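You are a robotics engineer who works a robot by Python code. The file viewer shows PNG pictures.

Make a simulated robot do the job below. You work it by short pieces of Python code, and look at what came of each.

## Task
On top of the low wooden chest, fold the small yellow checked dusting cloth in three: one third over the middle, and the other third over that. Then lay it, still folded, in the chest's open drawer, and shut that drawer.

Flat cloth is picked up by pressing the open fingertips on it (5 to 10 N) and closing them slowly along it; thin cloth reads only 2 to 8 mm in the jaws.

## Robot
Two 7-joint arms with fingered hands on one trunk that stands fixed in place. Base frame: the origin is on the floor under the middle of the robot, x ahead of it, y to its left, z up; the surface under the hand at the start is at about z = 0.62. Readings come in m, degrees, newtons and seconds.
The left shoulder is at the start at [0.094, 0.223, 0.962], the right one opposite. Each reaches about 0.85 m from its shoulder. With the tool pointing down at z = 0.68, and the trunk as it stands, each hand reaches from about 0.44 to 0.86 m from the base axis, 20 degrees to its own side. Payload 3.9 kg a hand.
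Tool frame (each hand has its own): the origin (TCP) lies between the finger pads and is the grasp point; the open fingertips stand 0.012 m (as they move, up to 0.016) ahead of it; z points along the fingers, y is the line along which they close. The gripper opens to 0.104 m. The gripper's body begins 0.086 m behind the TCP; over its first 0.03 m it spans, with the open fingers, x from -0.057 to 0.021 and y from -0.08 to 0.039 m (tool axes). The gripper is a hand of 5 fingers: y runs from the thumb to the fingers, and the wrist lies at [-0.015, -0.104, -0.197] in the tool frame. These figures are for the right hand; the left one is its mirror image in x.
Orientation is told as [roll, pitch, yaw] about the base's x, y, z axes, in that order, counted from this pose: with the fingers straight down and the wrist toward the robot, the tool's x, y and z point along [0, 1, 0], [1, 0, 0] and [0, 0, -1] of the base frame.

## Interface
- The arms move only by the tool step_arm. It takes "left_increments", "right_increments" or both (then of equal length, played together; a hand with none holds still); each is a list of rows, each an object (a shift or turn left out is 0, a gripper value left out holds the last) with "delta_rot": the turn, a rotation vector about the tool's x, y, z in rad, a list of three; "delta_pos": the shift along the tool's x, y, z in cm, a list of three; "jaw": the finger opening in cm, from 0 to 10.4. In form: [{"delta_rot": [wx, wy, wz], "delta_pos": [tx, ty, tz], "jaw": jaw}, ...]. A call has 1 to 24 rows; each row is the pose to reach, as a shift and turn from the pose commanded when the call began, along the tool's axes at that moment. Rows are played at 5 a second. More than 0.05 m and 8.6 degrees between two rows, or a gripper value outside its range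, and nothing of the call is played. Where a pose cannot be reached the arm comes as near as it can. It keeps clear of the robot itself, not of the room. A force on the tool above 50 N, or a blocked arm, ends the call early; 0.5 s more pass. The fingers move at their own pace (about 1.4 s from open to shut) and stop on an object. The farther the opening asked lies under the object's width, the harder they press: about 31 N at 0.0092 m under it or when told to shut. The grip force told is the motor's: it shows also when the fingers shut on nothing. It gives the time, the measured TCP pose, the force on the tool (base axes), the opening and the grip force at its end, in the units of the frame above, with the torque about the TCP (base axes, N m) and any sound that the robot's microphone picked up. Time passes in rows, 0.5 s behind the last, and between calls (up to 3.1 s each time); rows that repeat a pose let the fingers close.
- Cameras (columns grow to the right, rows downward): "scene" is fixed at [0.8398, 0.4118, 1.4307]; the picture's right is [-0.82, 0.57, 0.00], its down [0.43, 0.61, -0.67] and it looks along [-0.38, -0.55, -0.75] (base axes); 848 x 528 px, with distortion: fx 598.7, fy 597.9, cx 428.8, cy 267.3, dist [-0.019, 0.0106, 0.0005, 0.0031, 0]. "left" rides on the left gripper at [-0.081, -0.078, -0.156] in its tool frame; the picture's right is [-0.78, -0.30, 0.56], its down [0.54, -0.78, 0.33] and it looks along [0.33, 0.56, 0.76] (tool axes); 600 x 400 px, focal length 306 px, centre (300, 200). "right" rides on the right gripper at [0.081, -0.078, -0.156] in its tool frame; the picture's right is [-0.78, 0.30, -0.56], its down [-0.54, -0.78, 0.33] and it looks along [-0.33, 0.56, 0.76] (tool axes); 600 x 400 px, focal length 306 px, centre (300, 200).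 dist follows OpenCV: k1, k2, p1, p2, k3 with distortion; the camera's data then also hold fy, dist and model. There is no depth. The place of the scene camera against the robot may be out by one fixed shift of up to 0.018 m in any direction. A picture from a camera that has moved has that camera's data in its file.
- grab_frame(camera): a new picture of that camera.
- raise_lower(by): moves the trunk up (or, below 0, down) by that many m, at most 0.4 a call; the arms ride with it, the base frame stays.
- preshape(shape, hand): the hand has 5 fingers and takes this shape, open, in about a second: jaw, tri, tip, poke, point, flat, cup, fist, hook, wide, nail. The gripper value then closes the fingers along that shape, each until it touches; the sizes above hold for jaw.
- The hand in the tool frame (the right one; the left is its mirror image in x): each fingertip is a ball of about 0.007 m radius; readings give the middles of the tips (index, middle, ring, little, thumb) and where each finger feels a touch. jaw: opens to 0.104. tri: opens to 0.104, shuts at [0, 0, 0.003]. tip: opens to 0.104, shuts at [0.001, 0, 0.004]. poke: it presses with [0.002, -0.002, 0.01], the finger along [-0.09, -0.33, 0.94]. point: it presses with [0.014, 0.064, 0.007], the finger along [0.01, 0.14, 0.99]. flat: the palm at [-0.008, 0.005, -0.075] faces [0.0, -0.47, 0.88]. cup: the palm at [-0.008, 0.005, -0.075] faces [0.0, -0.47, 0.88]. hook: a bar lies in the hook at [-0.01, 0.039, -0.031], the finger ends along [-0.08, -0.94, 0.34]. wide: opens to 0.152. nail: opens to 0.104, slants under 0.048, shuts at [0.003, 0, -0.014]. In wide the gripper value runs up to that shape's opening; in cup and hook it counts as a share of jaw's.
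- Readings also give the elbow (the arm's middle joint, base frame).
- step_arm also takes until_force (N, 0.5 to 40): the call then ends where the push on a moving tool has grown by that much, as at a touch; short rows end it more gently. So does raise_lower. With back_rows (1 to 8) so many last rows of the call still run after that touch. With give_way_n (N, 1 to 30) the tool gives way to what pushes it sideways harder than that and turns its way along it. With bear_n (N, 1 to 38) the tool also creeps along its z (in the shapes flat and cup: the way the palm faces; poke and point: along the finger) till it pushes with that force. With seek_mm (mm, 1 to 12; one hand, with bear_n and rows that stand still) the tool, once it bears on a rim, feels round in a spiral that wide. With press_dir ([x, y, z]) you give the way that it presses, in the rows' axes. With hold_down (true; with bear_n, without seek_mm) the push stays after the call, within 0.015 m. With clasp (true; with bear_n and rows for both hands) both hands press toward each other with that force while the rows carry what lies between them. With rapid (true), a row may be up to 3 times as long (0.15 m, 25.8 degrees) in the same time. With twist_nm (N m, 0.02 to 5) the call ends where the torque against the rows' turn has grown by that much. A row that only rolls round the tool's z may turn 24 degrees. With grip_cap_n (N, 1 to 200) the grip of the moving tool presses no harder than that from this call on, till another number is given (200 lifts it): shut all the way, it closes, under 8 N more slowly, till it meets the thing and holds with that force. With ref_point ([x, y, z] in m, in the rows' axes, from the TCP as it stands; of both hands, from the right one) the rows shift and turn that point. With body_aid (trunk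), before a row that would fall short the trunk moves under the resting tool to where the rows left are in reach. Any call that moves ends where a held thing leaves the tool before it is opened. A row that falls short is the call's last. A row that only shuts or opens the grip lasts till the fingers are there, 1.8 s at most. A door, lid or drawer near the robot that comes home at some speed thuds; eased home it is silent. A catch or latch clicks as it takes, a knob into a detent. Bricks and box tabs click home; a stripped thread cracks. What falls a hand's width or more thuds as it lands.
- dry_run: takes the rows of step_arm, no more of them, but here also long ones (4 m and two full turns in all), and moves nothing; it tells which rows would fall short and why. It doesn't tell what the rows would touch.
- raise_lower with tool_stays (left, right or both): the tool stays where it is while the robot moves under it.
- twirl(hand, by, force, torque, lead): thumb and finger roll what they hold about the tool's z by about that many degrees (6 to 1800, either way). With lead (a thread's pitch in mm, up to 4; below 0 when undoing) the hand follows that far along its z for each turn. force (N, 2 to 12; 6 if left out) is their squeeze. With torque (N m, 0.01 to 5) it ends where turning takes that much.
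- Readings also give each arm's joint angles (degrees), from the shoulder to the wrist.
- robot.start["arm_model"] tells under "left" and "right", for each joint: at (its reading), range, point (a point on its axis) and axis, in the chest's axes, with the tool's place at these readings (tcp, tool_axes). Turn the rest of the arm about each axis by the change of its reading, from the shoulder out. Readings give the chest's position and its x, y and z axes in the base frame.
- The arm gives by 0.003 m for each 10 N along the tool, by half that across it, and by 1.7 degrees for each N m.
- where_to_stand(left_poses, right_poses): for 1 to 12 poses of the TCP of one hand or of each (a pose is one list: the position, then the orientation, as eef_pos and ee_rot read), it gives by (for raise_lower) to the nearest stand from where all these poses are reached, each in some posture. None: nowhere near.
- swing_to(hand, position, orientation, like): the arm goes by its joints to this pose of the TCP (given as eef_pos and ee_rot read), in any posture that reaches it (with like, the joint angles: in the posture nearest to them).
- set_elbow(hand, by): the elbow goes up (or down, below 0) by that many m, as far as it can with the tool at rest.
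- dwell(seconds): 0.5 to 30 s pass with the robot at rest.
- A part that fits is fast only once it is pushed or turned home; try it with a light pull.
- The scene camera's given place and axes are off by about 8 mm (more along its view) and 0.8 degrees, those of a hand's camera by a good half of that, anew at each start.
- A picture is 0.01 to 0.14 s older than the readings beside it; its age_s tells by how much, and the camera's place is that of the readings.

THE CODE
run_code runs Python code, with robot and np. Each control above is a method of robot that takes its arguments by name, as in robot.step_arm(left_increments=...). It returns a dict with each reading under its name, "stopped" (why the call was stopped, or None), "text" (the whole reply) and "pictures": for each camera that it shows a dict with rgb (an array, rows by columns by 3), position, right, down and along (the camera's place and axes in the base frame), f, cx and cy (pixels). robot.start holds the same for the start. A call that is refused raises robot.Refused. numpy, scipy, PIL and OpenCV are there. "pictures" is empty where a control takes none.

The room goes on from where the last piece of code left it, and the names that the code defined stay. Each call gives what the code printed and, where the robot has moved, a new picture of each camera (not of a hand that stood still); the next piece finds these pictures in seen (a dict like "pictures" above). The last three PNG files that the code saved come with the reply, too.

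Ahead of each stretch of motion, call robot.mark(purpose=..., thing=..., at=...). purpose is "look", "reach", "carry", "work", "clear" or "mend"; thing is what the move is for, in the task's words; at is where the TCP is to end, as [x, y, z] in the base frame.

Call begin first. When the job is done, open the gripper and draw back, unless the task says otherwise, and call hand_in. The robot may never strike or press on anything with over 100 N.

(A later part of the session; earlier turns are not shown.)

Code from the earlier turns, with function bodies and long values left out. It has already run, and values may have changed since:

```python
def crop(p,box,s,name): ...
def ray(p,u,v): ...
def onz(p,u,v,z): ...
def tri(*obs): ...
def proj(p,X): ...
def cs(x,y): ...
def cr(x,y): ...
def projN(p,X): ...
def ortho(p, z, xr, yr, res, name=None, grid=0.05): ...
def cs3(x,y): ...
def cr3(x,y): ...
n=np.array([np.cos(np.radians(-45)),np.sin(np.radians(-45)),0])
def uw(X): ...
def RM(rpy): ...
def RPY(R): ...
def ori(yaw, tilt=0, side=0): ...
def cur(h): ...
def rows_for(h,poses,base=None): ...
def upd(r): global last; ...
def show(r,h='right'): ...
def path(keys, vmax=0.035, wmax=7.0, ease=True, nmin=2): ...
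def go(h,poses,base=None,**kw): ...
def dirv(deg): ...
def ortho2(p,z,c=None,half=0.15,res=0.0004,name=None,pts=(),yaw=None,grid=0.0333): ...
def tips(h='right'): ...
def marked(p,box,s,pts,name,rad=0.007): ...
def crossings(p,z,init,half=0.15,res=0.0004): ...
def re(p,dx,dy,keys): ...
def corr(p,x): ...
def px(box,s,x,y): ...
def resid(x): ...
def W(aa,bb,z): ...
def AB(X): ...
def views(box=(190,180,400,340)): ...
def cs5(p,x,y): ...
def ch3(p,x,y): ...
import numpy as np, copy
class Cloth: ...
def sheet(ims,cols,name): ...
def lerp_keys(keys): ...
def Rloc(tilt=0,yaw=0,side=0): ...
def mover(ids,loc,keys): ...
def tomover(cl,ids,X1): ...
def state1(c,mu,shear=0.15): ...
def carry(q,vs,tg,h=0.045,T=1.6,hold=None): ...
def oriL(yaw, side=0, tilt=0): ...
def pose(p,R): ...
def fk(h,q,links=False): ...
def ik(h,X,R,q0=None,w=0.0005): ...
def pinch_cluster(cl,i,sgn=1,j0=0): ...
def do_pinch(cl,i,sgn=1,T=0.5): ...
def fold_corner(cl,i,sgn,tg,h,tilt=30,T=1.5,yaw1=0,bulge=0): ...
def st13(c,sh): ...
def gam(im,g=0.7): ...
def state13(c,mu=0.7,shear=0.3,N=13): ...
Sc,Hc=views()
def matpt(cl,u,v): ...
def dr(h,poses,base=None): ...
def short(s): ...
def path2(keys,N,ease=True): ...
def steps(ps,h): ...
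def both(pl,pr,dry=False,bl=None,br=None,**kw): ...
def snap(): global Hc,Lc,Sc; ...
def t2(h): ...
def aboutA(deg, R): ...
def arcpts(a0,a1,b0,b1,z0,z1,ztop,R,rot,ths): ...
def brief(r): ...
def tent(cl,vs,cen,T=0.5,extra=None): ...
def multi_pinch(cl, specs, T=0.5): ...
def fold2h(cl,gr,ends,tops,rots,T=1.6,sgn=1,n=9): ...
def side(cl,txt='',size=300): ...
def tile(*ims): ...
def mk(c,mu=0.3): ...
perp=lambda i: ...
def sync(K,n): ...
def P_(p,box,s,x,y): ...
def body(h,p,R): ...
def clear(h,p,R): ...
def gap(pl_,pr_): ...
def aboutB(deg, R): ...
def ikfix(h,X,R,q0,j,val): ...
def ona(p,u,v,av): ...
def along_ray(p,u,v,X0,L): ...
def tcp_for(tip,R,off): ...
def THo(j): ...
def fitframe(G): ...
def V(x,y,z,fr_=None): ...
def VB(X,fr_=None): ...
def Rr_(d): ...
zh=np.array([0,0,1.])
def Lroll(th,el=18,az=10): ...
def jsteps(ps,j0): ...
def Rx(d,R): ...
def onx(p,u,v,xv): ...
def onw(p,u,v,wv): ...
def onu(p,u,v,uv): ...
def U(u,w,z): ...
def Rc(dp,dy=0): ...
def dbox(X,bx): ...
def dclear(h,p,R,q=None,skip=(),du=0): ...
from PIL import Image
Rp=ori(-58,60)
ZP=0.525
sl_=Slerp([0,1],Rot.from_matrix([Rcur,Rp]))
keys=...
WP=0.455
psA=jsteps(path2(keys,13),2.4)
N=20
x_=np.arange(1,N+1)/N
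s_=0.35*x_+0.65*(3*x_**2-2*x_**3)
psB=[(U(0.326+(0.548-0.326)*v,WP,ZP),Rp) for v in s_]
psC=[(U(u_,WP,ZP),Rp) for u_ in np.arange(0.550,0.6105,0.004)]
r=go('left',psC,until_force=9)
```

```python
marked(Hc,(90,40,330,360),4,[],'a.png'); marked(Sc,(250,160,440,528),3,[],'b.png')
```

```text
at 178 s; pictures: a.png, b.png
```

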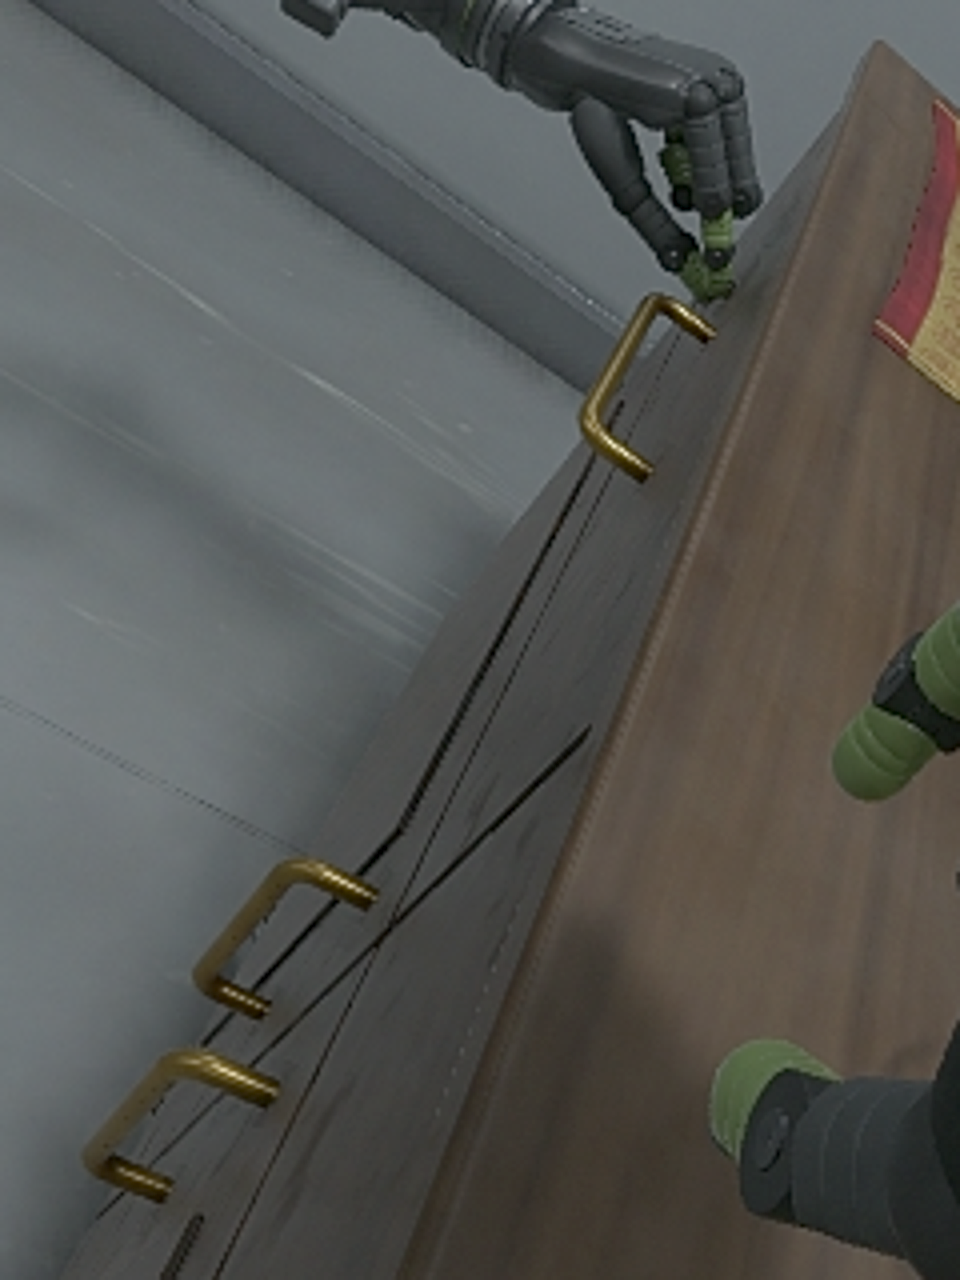

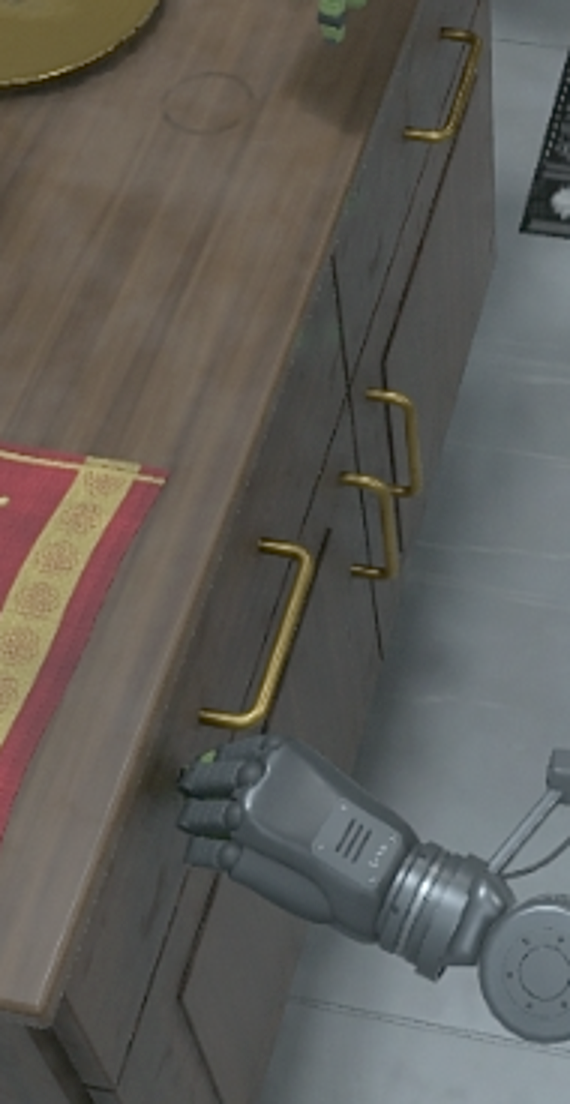

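```python
pl_,Rl_=cur('left'); pr_,Rr_=cur('right')
N=9; x_=np.arange(1,N+1)/N; s_=0.4*x_+0.6*(3*x_**2-2*x_**3)
jl=[0,0,1.0,2.2,3.4,4.6,5.5,5.5,5.5]
pL=[(pl_-0.14*v*n+0.045*v*v*zh,Rl_,j) for v,j in zip(s_,jl)]
pR=[(pr_-0.07*v*n+0.05*v*zh,Rr_) for v in s_]
a_,b_=dr('left',pL),dr('right',pR); print(a_,b_)
robot.mark(purpose='clear',thing="the chest's drawer",at=pL[-1][0].tolist())
if 'every row' in a_ and 'every row' in b_:
    r=upd(robot.step_arm(left_increments=rows_for('left',pL),right_increments=rows_for('right',pR)))
elif 'every row' in a_:
    r=go('left',pL)
brief(r); print(uw(cur('left')[0]),uw(cur('right')[0]))
snap(); marked(Sc,(250,160,440,528),3,[],'b.png')
Image.fromarray(robot.start['pictures']['scene']['rgb']).save('start.png')
```

```text
every row is in reach |  every row is in reach | 
t 179.9 None []
  left [-0.299  0.218  0.569] [0.0, -59.8, -58.4] F [0.0, -1.0, -0.7] w 0.0527 0.0 None [47.5, 24.7, -34.5, 88.2, 131.9, -28.6, -98.2]
  right [-0.127 -0.22   0.751] [0.3, -15.2, 44.9] F [0.7, -0.2, 0.4] w 0.0411 0.1 None [7.3, 51.1, 66.4, 128.2, 110.0, -97.1, -24.5]
[0.44  0.452 0.569] [ 0.531 -0.009  0.751]
at 180 s; pictures: scene, right, left, b.png, start.png
```

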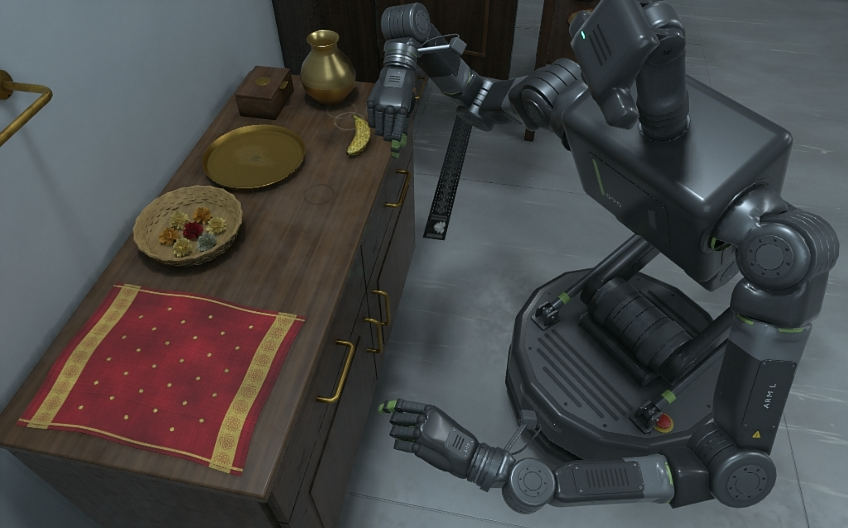

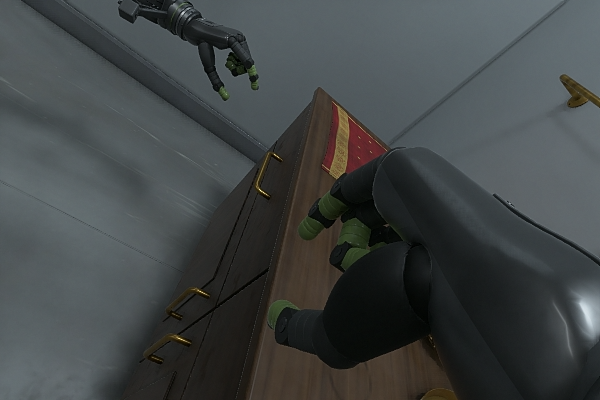

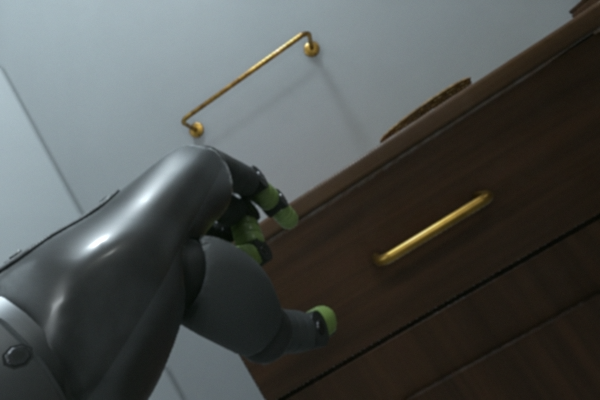

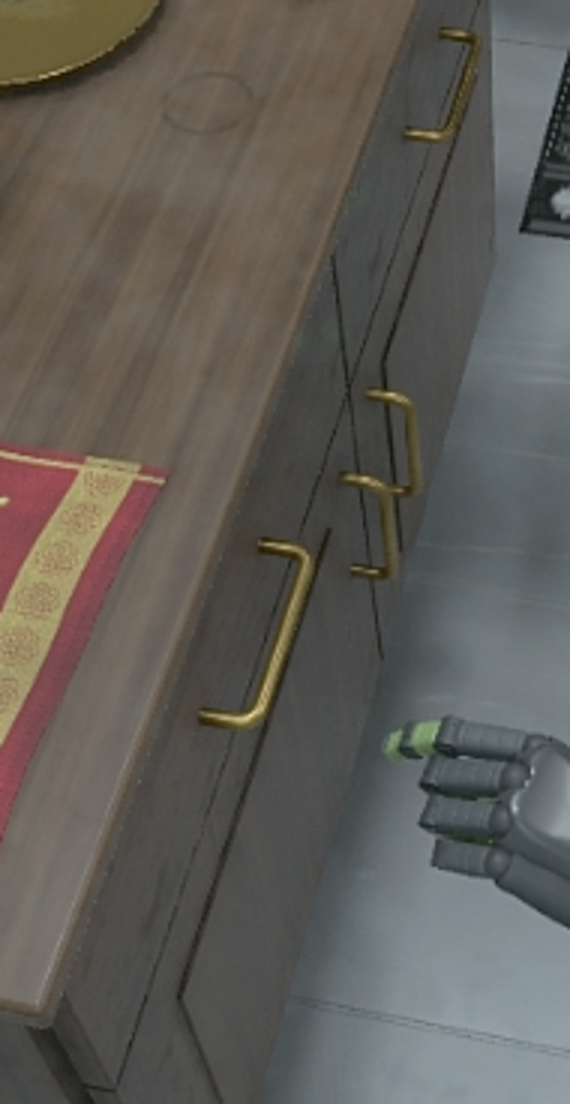

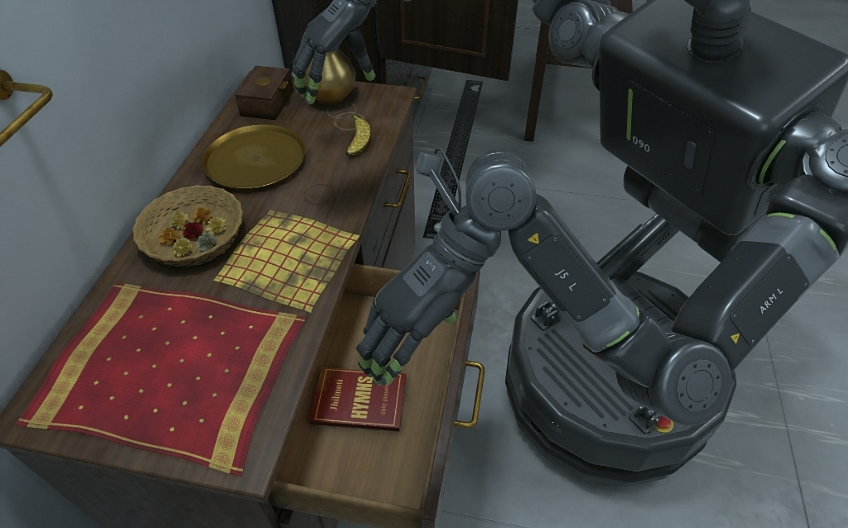

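Request:
hand_in()

```text
Handed in.
```

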